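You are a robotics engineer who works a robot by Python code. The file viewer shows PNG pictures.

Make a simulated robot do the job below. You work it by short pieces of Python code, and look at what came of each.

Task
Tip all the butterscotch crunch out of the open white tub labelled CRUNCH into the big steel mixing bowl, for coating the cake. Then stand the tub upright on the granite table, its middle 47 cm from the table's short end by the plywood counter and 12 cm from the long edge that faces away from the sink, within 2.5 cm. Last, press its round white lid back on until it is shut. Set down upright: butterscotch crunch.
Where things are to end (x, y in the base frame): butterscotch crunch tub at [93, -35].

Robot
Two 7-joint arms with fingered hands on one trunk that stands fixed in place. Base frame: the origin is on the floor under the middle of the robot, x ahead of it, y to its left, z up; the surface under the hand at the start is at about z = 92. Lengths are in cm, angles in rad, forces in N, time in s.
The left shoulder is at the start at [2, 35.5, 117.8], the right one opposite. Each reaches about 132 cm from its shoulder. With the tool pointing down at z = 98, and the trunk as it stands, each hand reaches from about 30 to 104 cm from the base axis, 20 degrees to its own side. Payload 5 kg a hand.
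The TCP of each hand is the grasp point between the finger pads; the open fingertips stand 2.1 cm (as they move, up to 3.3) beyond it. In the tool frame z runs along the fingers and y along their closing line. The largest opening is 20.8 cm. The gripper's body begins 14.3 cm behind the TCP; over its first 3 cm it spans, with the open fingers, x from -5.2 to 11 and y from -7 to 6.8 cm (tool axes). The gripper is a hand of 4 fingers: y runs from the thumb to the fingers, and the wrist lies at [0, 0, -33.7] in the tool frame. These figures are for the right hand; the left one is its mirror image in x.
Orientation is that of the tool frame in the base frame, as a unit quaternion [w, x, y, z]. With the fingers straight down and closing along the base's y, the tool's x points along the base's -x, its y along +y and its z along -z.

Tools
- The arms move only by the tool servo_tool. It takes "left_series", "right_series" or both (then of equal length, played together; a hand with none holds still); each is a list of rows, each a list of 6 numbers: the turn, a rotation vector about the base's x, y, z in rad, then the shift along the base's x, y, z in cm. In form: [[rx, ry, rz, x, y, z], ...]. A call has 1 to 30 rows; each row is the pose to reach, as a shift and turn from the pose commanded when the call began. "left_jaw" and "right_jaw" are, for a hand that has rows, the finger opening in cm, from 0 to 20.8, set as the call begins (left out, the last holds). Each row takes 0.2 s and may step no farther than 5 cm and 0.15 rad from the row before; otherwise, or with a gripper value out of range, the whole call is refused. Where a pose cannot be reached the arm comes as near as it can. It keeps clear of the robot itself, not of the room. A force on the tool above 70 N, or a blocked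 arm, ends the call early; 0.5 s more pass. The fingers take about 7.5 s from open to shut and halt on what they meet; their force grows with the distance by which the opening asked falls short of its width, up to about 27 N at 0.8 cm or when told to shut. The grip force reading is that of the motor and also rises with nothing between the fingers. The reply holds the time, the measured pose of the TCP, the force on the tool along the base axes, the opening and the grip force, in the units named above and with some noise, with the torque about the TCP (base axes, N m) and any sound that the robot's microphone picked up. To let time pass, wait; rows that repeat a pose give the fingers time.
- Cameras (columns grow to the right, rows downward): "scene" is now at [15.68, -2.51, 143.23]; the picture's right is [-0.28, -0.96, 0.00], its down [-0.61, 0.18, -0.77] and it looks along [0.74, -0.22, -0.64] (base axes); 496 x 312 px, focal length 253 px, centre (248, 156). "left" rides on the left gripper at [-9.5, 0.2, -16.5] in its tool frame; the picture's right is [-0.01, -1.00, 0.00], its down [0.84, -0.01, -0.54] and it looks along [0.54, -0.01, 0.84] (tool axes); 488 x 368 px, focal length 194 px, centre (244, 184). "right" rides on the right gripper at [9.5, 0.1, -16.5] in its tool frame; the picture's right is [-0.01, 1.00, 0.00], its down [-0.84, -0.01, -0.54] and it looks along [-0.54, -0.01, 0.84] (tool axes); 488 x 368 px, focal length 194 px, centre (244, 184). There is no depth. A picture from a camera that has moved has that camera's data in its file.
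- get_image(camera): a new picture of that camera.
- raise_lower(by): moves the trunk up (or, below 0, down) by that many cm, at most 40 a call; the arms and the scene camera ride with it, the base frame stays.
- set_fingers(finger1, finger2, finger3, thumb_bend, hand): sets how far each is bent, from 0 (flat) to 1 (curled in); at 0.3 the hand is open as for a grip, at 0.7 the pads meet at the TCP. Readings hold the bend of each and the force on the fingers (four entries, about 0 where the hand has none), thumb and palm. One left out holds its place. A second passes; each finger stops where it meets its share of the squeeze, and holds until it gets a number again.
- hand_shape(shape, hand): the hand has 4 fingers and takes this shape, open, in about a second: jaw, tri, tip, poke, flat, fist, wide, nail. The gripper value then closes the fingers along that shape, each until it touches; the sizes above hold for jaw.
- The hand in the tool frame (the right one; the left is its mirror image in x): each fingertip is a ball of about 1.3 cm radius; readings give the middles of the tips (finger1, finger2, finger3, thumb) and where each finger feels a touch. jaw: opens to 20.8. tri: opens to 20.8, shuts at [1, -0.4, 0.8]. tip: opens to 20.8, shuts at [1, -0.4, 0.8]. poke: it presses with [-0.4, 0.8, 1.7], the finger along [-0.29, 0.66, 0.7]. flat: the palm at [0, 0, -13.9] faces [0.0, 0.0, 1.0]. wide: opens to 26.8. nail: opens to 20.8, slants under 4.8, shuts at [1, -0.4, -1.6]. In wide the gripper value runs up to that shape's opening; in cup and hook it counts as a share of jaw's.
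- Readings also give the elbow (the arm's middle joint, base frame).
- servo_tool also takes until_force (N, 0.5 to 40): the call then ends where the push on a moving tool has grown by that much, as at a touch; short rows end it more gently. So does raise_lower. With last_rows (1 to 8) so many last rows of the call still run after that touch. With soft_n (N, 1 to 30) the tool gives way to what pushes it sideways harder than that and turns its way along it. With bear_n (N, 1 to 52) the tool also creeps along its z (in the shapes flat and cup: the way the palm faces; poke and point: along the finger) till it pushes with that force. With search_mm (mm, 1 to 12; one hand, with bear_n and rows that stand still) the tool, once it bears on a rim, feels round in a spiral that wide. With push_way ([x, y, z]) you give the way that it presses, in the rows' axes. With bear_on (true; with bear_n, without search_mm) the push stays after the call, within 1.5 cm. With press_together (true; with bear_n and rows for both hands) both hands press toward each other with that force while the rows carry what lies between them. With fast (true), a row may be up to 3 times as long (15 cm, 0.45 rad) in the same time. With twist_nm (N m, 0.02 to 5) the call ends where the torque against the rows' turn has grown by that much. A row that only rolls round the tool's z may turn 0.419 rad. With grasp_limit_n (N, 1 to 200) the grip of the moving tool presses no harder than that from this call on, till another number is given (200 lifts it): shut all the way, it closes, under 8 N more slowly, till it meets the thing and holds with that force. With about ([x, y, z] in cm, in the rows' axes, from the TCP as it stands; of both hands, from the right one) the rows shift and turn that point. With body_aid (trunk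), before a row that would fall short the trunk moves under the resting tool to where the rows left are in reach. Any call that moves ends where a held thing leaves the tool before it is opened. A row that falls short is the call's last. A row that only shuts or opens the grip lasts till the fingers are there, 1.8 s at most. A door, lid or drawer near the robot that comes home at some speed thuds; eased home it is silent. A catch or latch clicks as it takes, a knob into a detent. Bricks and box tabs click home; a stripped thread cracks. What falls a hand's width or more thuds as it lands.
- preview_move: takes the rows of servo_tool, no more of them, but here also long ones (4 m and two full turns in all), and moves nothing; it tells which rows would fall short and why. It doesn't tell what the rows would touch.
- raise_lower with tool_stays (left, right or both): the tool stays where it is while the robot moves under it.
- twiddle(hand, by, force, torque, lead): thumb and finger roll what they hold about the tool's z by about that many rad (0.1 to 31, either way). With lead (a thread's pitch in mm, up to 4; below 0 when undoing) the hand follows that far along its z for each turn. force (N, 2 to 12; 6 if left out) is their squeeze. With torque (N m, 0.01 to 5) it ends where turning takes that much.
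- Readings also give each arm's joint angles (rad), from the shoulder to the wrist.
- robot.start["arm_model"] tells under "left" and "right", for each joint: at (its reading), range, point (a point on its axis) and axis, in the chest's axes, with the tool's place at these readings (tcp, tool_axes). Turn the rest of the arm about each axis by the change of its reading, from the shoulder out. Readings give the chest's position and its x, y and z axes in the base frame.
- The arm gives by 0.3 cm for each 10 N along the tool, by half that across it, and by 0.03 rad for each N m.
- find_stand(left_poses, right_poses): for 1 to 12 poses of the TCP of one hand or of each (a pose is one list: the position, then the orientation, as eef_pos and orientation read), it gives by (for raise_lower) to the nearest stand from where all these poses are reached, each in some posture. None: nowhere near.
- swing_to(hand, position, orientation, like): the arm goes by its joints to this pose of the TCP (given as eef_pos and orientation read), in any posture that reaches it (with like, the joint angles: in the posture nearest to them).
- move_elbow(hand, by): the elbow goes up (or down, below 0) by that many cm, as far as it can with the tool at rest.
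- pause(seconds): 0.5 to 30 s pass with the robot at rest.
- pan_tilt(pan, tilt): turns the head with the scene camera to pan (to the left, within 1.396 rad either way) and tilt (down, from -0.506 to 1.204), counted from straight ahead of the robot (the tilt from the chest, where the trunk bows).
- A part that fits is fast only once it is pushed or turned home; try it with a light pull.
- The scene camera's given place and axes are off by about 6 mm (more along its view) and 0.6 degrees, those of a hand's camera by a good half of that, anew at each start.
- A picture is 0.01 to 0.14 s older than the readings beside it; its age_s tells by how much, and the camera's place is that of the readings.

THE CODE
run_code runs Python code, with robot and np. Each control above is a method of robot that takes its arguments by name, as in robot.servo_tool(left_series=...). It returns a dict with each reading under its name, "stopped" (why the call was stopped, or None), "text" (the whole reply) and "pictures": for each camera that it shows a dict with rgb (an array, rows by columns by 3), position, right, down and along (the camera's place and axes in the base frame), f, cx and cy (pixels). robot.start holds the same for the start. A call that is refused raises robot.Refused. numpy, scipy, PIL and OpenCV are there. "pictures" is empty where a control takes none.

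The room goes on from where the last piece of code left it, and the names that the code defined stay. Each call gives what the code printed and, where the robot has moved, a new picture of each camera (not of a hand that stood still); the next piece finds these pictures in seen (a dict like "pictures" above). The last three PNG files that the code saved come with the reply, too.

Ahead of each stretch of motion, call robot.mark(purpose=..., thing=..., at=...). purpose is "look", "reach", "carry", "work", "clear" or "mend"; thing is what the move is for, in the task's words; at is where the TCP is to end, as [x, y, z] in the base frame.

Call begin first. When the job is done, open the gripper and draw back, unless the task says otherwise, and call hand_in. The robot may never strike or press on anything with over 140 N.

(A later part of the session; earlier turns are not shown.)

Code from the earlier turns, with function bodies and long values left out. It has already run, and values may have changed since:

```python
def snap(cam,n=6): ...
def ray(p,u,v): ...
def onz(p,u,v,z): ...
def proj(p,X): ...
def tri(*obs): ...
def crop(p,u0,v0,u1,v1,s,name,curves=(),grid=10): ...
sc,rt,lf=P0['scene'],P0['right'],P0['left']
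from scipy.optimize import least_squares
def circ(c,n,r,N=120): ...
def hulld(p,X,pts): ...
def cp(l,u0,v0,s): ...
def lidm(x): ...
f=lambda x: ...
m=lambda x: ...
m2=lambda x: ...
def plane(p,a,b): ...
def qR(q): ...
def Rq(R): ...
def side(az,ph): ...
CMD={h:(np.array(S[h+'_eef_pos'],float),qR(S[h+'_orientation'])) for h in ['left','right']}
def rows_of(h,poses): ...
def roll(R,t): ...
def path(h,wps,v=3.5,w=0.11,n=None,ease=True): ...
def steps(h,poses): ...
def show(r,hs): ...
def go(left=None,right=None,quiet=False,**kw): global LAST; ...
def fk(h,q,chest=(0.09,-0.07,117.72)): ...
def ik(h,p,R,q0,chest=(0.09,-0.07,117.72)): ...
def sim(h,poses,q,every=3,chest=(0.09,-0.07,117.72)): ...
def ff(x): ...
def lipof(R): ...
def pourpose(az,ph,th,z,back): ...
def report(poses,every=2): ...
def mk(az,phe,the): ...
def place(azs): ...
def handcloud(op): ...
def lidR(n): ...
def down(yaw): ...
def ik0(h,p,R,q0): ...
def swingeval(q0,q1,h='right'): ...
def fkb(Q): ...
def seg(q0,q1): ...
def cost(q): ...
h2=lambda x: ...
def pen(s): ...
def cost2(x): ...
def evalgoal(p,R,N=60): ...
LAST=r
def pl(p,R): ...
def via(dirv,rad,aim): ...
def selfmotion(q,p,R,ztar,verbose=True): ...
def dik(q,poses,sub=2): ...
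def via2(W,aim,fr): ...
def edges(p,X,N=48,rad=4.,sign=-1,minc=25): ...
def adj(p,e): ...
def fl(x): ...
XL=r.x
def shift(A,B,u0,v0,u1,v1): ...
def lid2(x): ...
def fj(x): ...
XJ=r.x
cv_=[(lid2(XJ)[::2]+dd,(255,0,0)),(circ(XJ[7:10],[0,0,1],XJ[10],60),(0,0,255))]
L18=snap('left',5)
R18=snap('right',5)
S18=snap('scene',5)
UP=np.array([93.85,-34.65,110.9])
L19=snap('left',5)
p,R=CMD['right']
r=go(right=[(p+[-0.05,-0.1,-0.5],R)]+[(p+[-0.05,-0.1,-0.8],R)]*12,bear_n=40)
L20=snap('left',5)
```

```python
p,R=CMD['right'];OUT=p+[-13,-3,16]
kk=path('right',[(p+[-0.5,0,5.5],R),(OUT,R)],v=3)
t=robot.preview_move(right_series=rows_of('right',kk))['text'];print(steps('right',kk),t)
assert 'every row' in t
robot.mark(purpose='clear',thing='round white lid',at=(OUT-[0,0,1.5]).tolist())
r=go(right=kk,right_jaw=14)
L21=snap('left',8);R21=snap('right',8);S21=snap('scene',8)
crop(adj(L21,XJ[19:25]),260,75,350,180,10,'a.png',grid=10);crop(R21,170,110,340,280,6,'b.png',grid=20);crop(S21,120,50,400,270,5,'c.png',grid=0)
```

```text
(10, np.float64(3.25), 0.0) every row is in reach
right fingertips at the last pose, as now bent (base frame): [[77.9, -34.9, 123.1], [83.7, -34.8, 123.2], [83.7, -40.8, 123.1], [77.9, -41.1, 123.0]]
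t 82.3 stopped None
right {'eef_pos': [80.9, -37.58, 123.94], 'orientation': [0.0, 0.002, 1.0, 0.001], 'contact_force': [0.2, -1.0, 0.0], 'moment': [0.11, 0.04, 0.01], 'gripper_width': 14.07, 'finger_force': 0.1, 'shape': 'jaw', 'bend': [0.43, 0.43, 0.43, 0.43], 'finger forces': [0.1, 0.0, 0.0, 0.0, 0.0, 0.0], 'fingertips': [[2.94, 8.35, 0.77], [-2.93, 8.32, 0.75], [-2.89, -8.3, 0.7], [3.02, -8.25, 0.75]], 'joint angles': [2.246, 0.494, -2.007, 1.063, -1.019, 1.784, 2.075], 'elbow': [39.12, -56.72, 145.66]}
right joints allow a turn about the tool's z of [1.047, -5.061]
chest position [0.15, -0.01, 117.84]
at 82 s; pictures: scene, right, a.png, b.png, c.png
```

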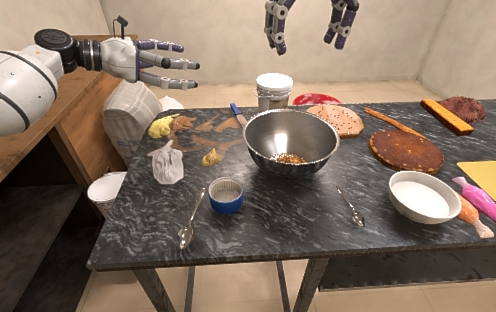

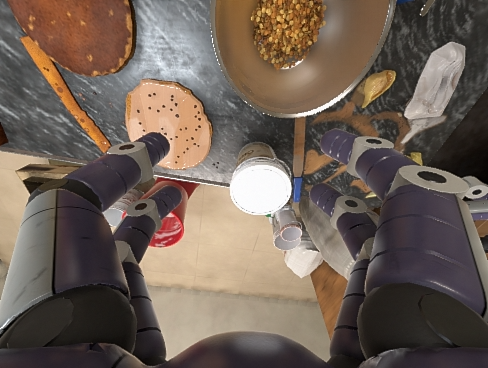

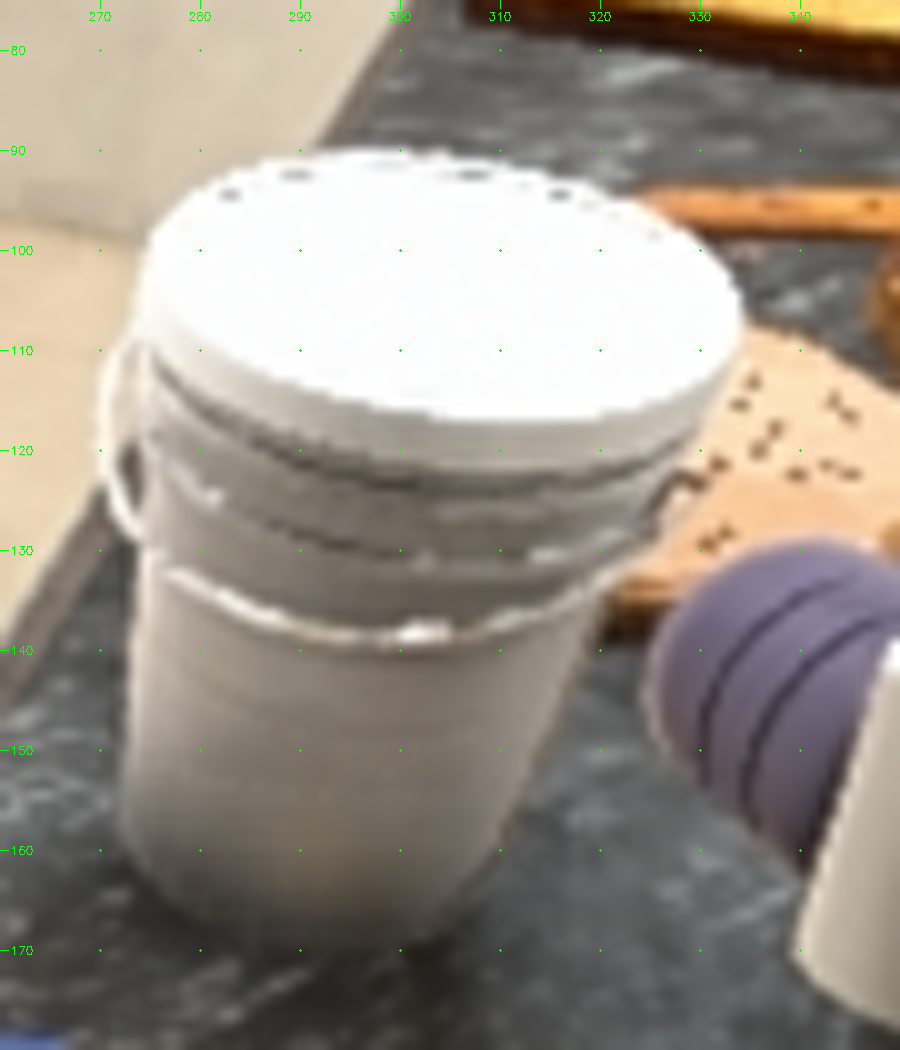

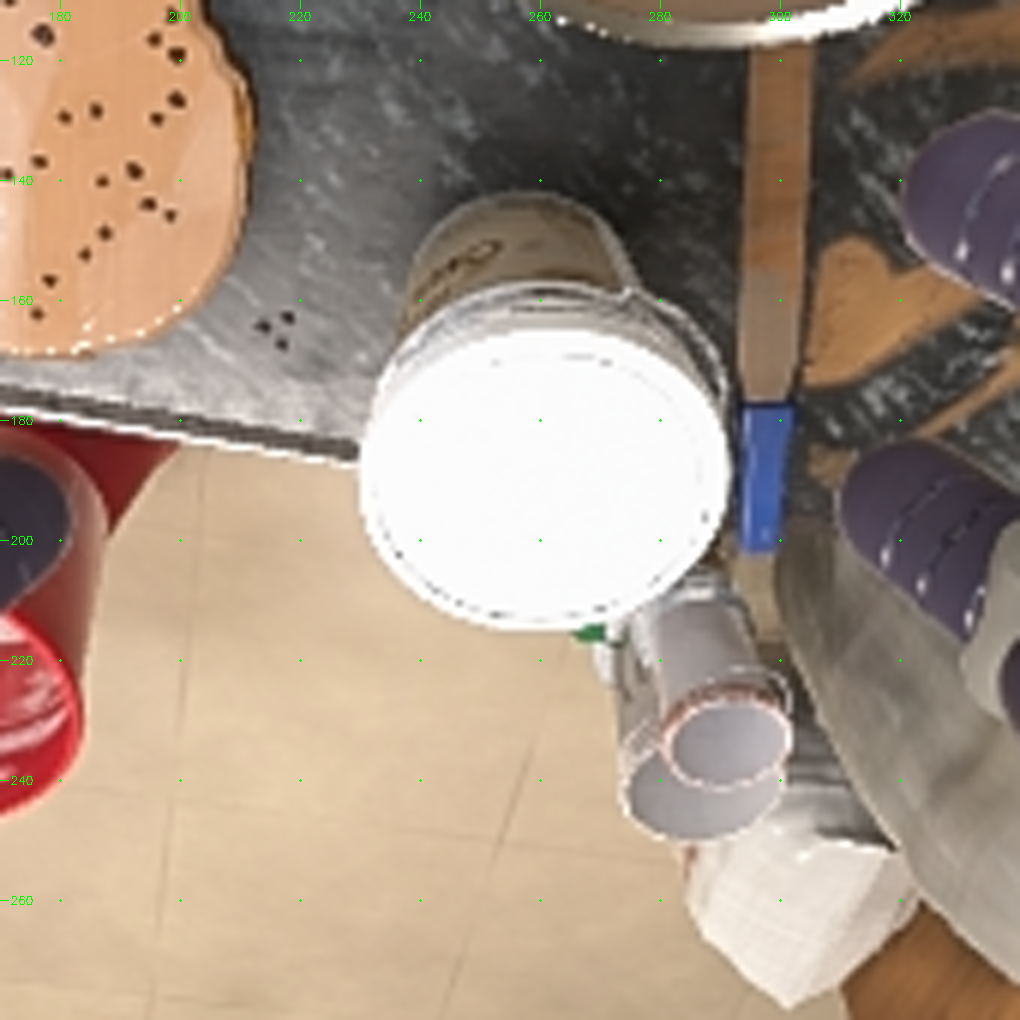

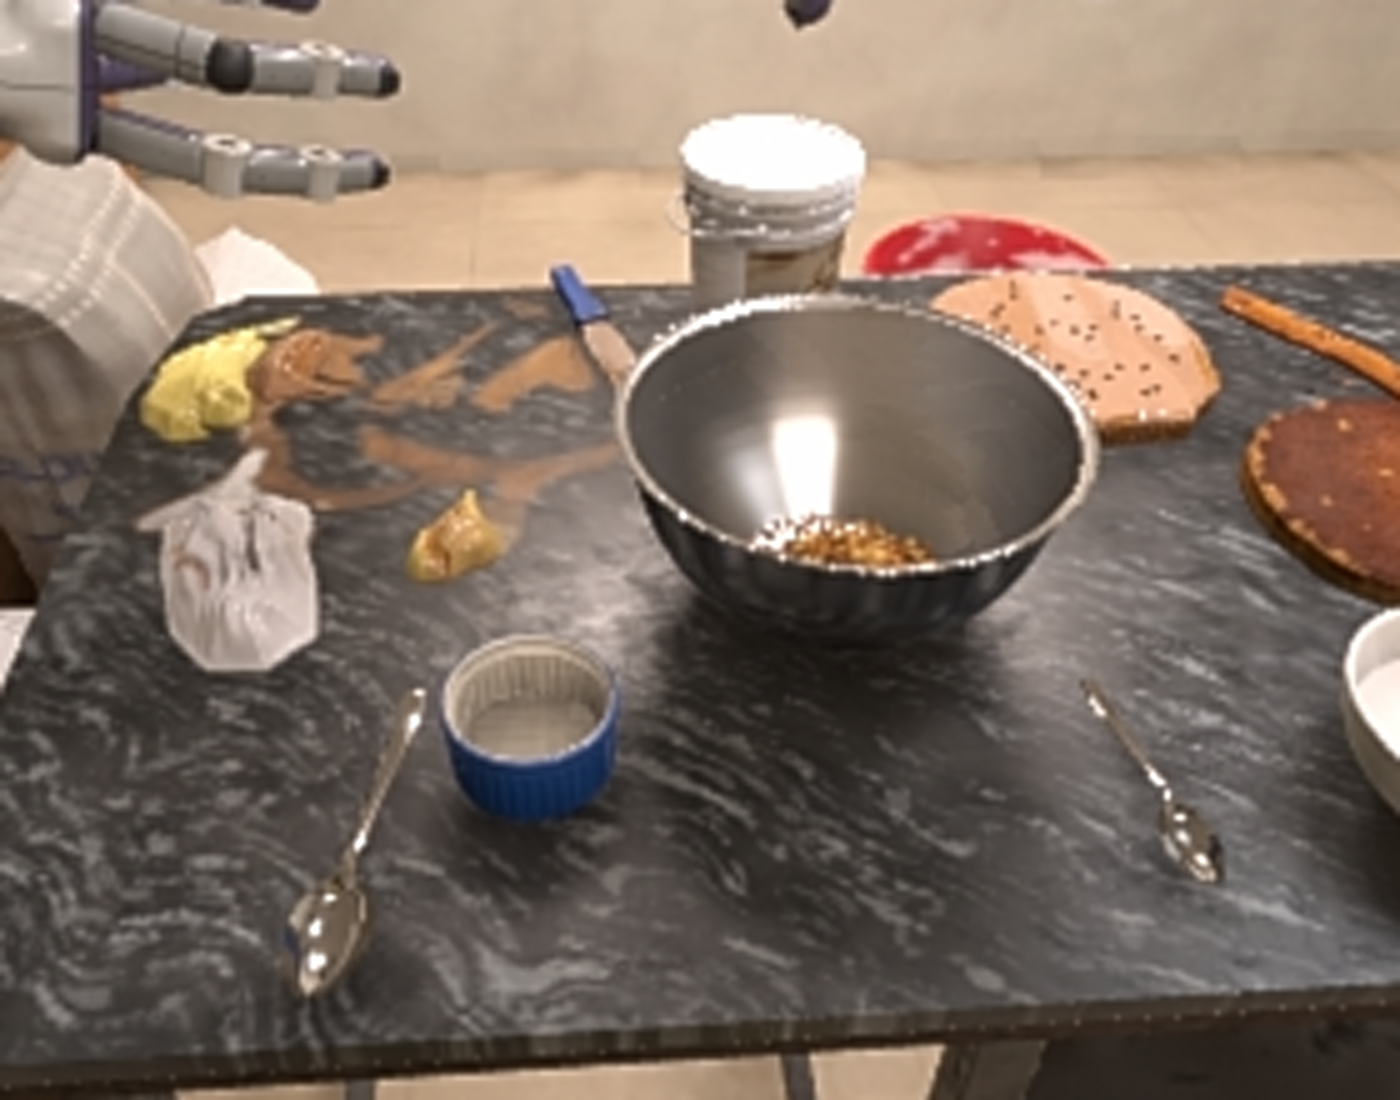

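```python
r_=adj(R21,XJ[25:31]);l_=adj(L21,XJ[19:25]);s_=adj(S21,XJ[13:19])
b=cp([(408,275),(425,232),(470,202),(525,192),(580,208),(615,240)],170,110,6)
c=least_squares(lambda x:hulld(r_,circ([*x,92],[0,0,1],5.15),b),[93.8,-34.7]).x
def dist(a,b,c): d=(b-a)[:2]/np.linalg.norm((b-a)[:2]);e=c-a[:2];return abs(d[0]*e[1]-d[1]*e[0])
fe=[onz(r_,*uv,92) for uv in cp([(0,413),(350,465)],170,110,6)]
le=[onz(adj(lf,XL[13:19]),596/3,389/3,92),onz(adj(lf,XL[13:19]),556/3,0,92)]
print('base',c,'to far edge',dist(*fe,c),'to short end',dist(*le,c))
a1=cp([(137,300),(152,230),(220,178),(360,148),(520,165),(660,220),(740,300),(735,370),(680,430),(600,460),(490,470),(350,455),(230,415),(160,360)],260,75,10)
a2=cp([(360,480),(385,555),(450,610),(540,630),(640,608),(710,540),(732,470)],170,110,6)
a3=cp([(680,155),(705,124),(770,113),(835,128),(865,160),(855,190),(780,207),(715,198),(685,180)],120,50,5)
o=least_squares(lambda x:np.r_[hulld(l_,lid2(x),a1),hulld(r_,lid2(x),a2+x[7:9]),hulld(s_,lid2(x),a3+x[9:11]),x[7:]*0.3],[93.8,-34.7,107,0,0,6.4,1,0,0,0,0]);print(np.round(o.x,3).tolist())
```

```text
base [ 93.88961569 -34.8990906 ] to far edge 10.265888399253402 to short end 46.96363379722668
[93.999, -34.88, 106.801, -0.004, -0.006, 6.445, 1.092, -1.041, 0.681, 0.45, 0.3]
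at 82 s; pictures: none, as the robot has not moved
```

Request:
hand_in()

```text
Handed in.
```

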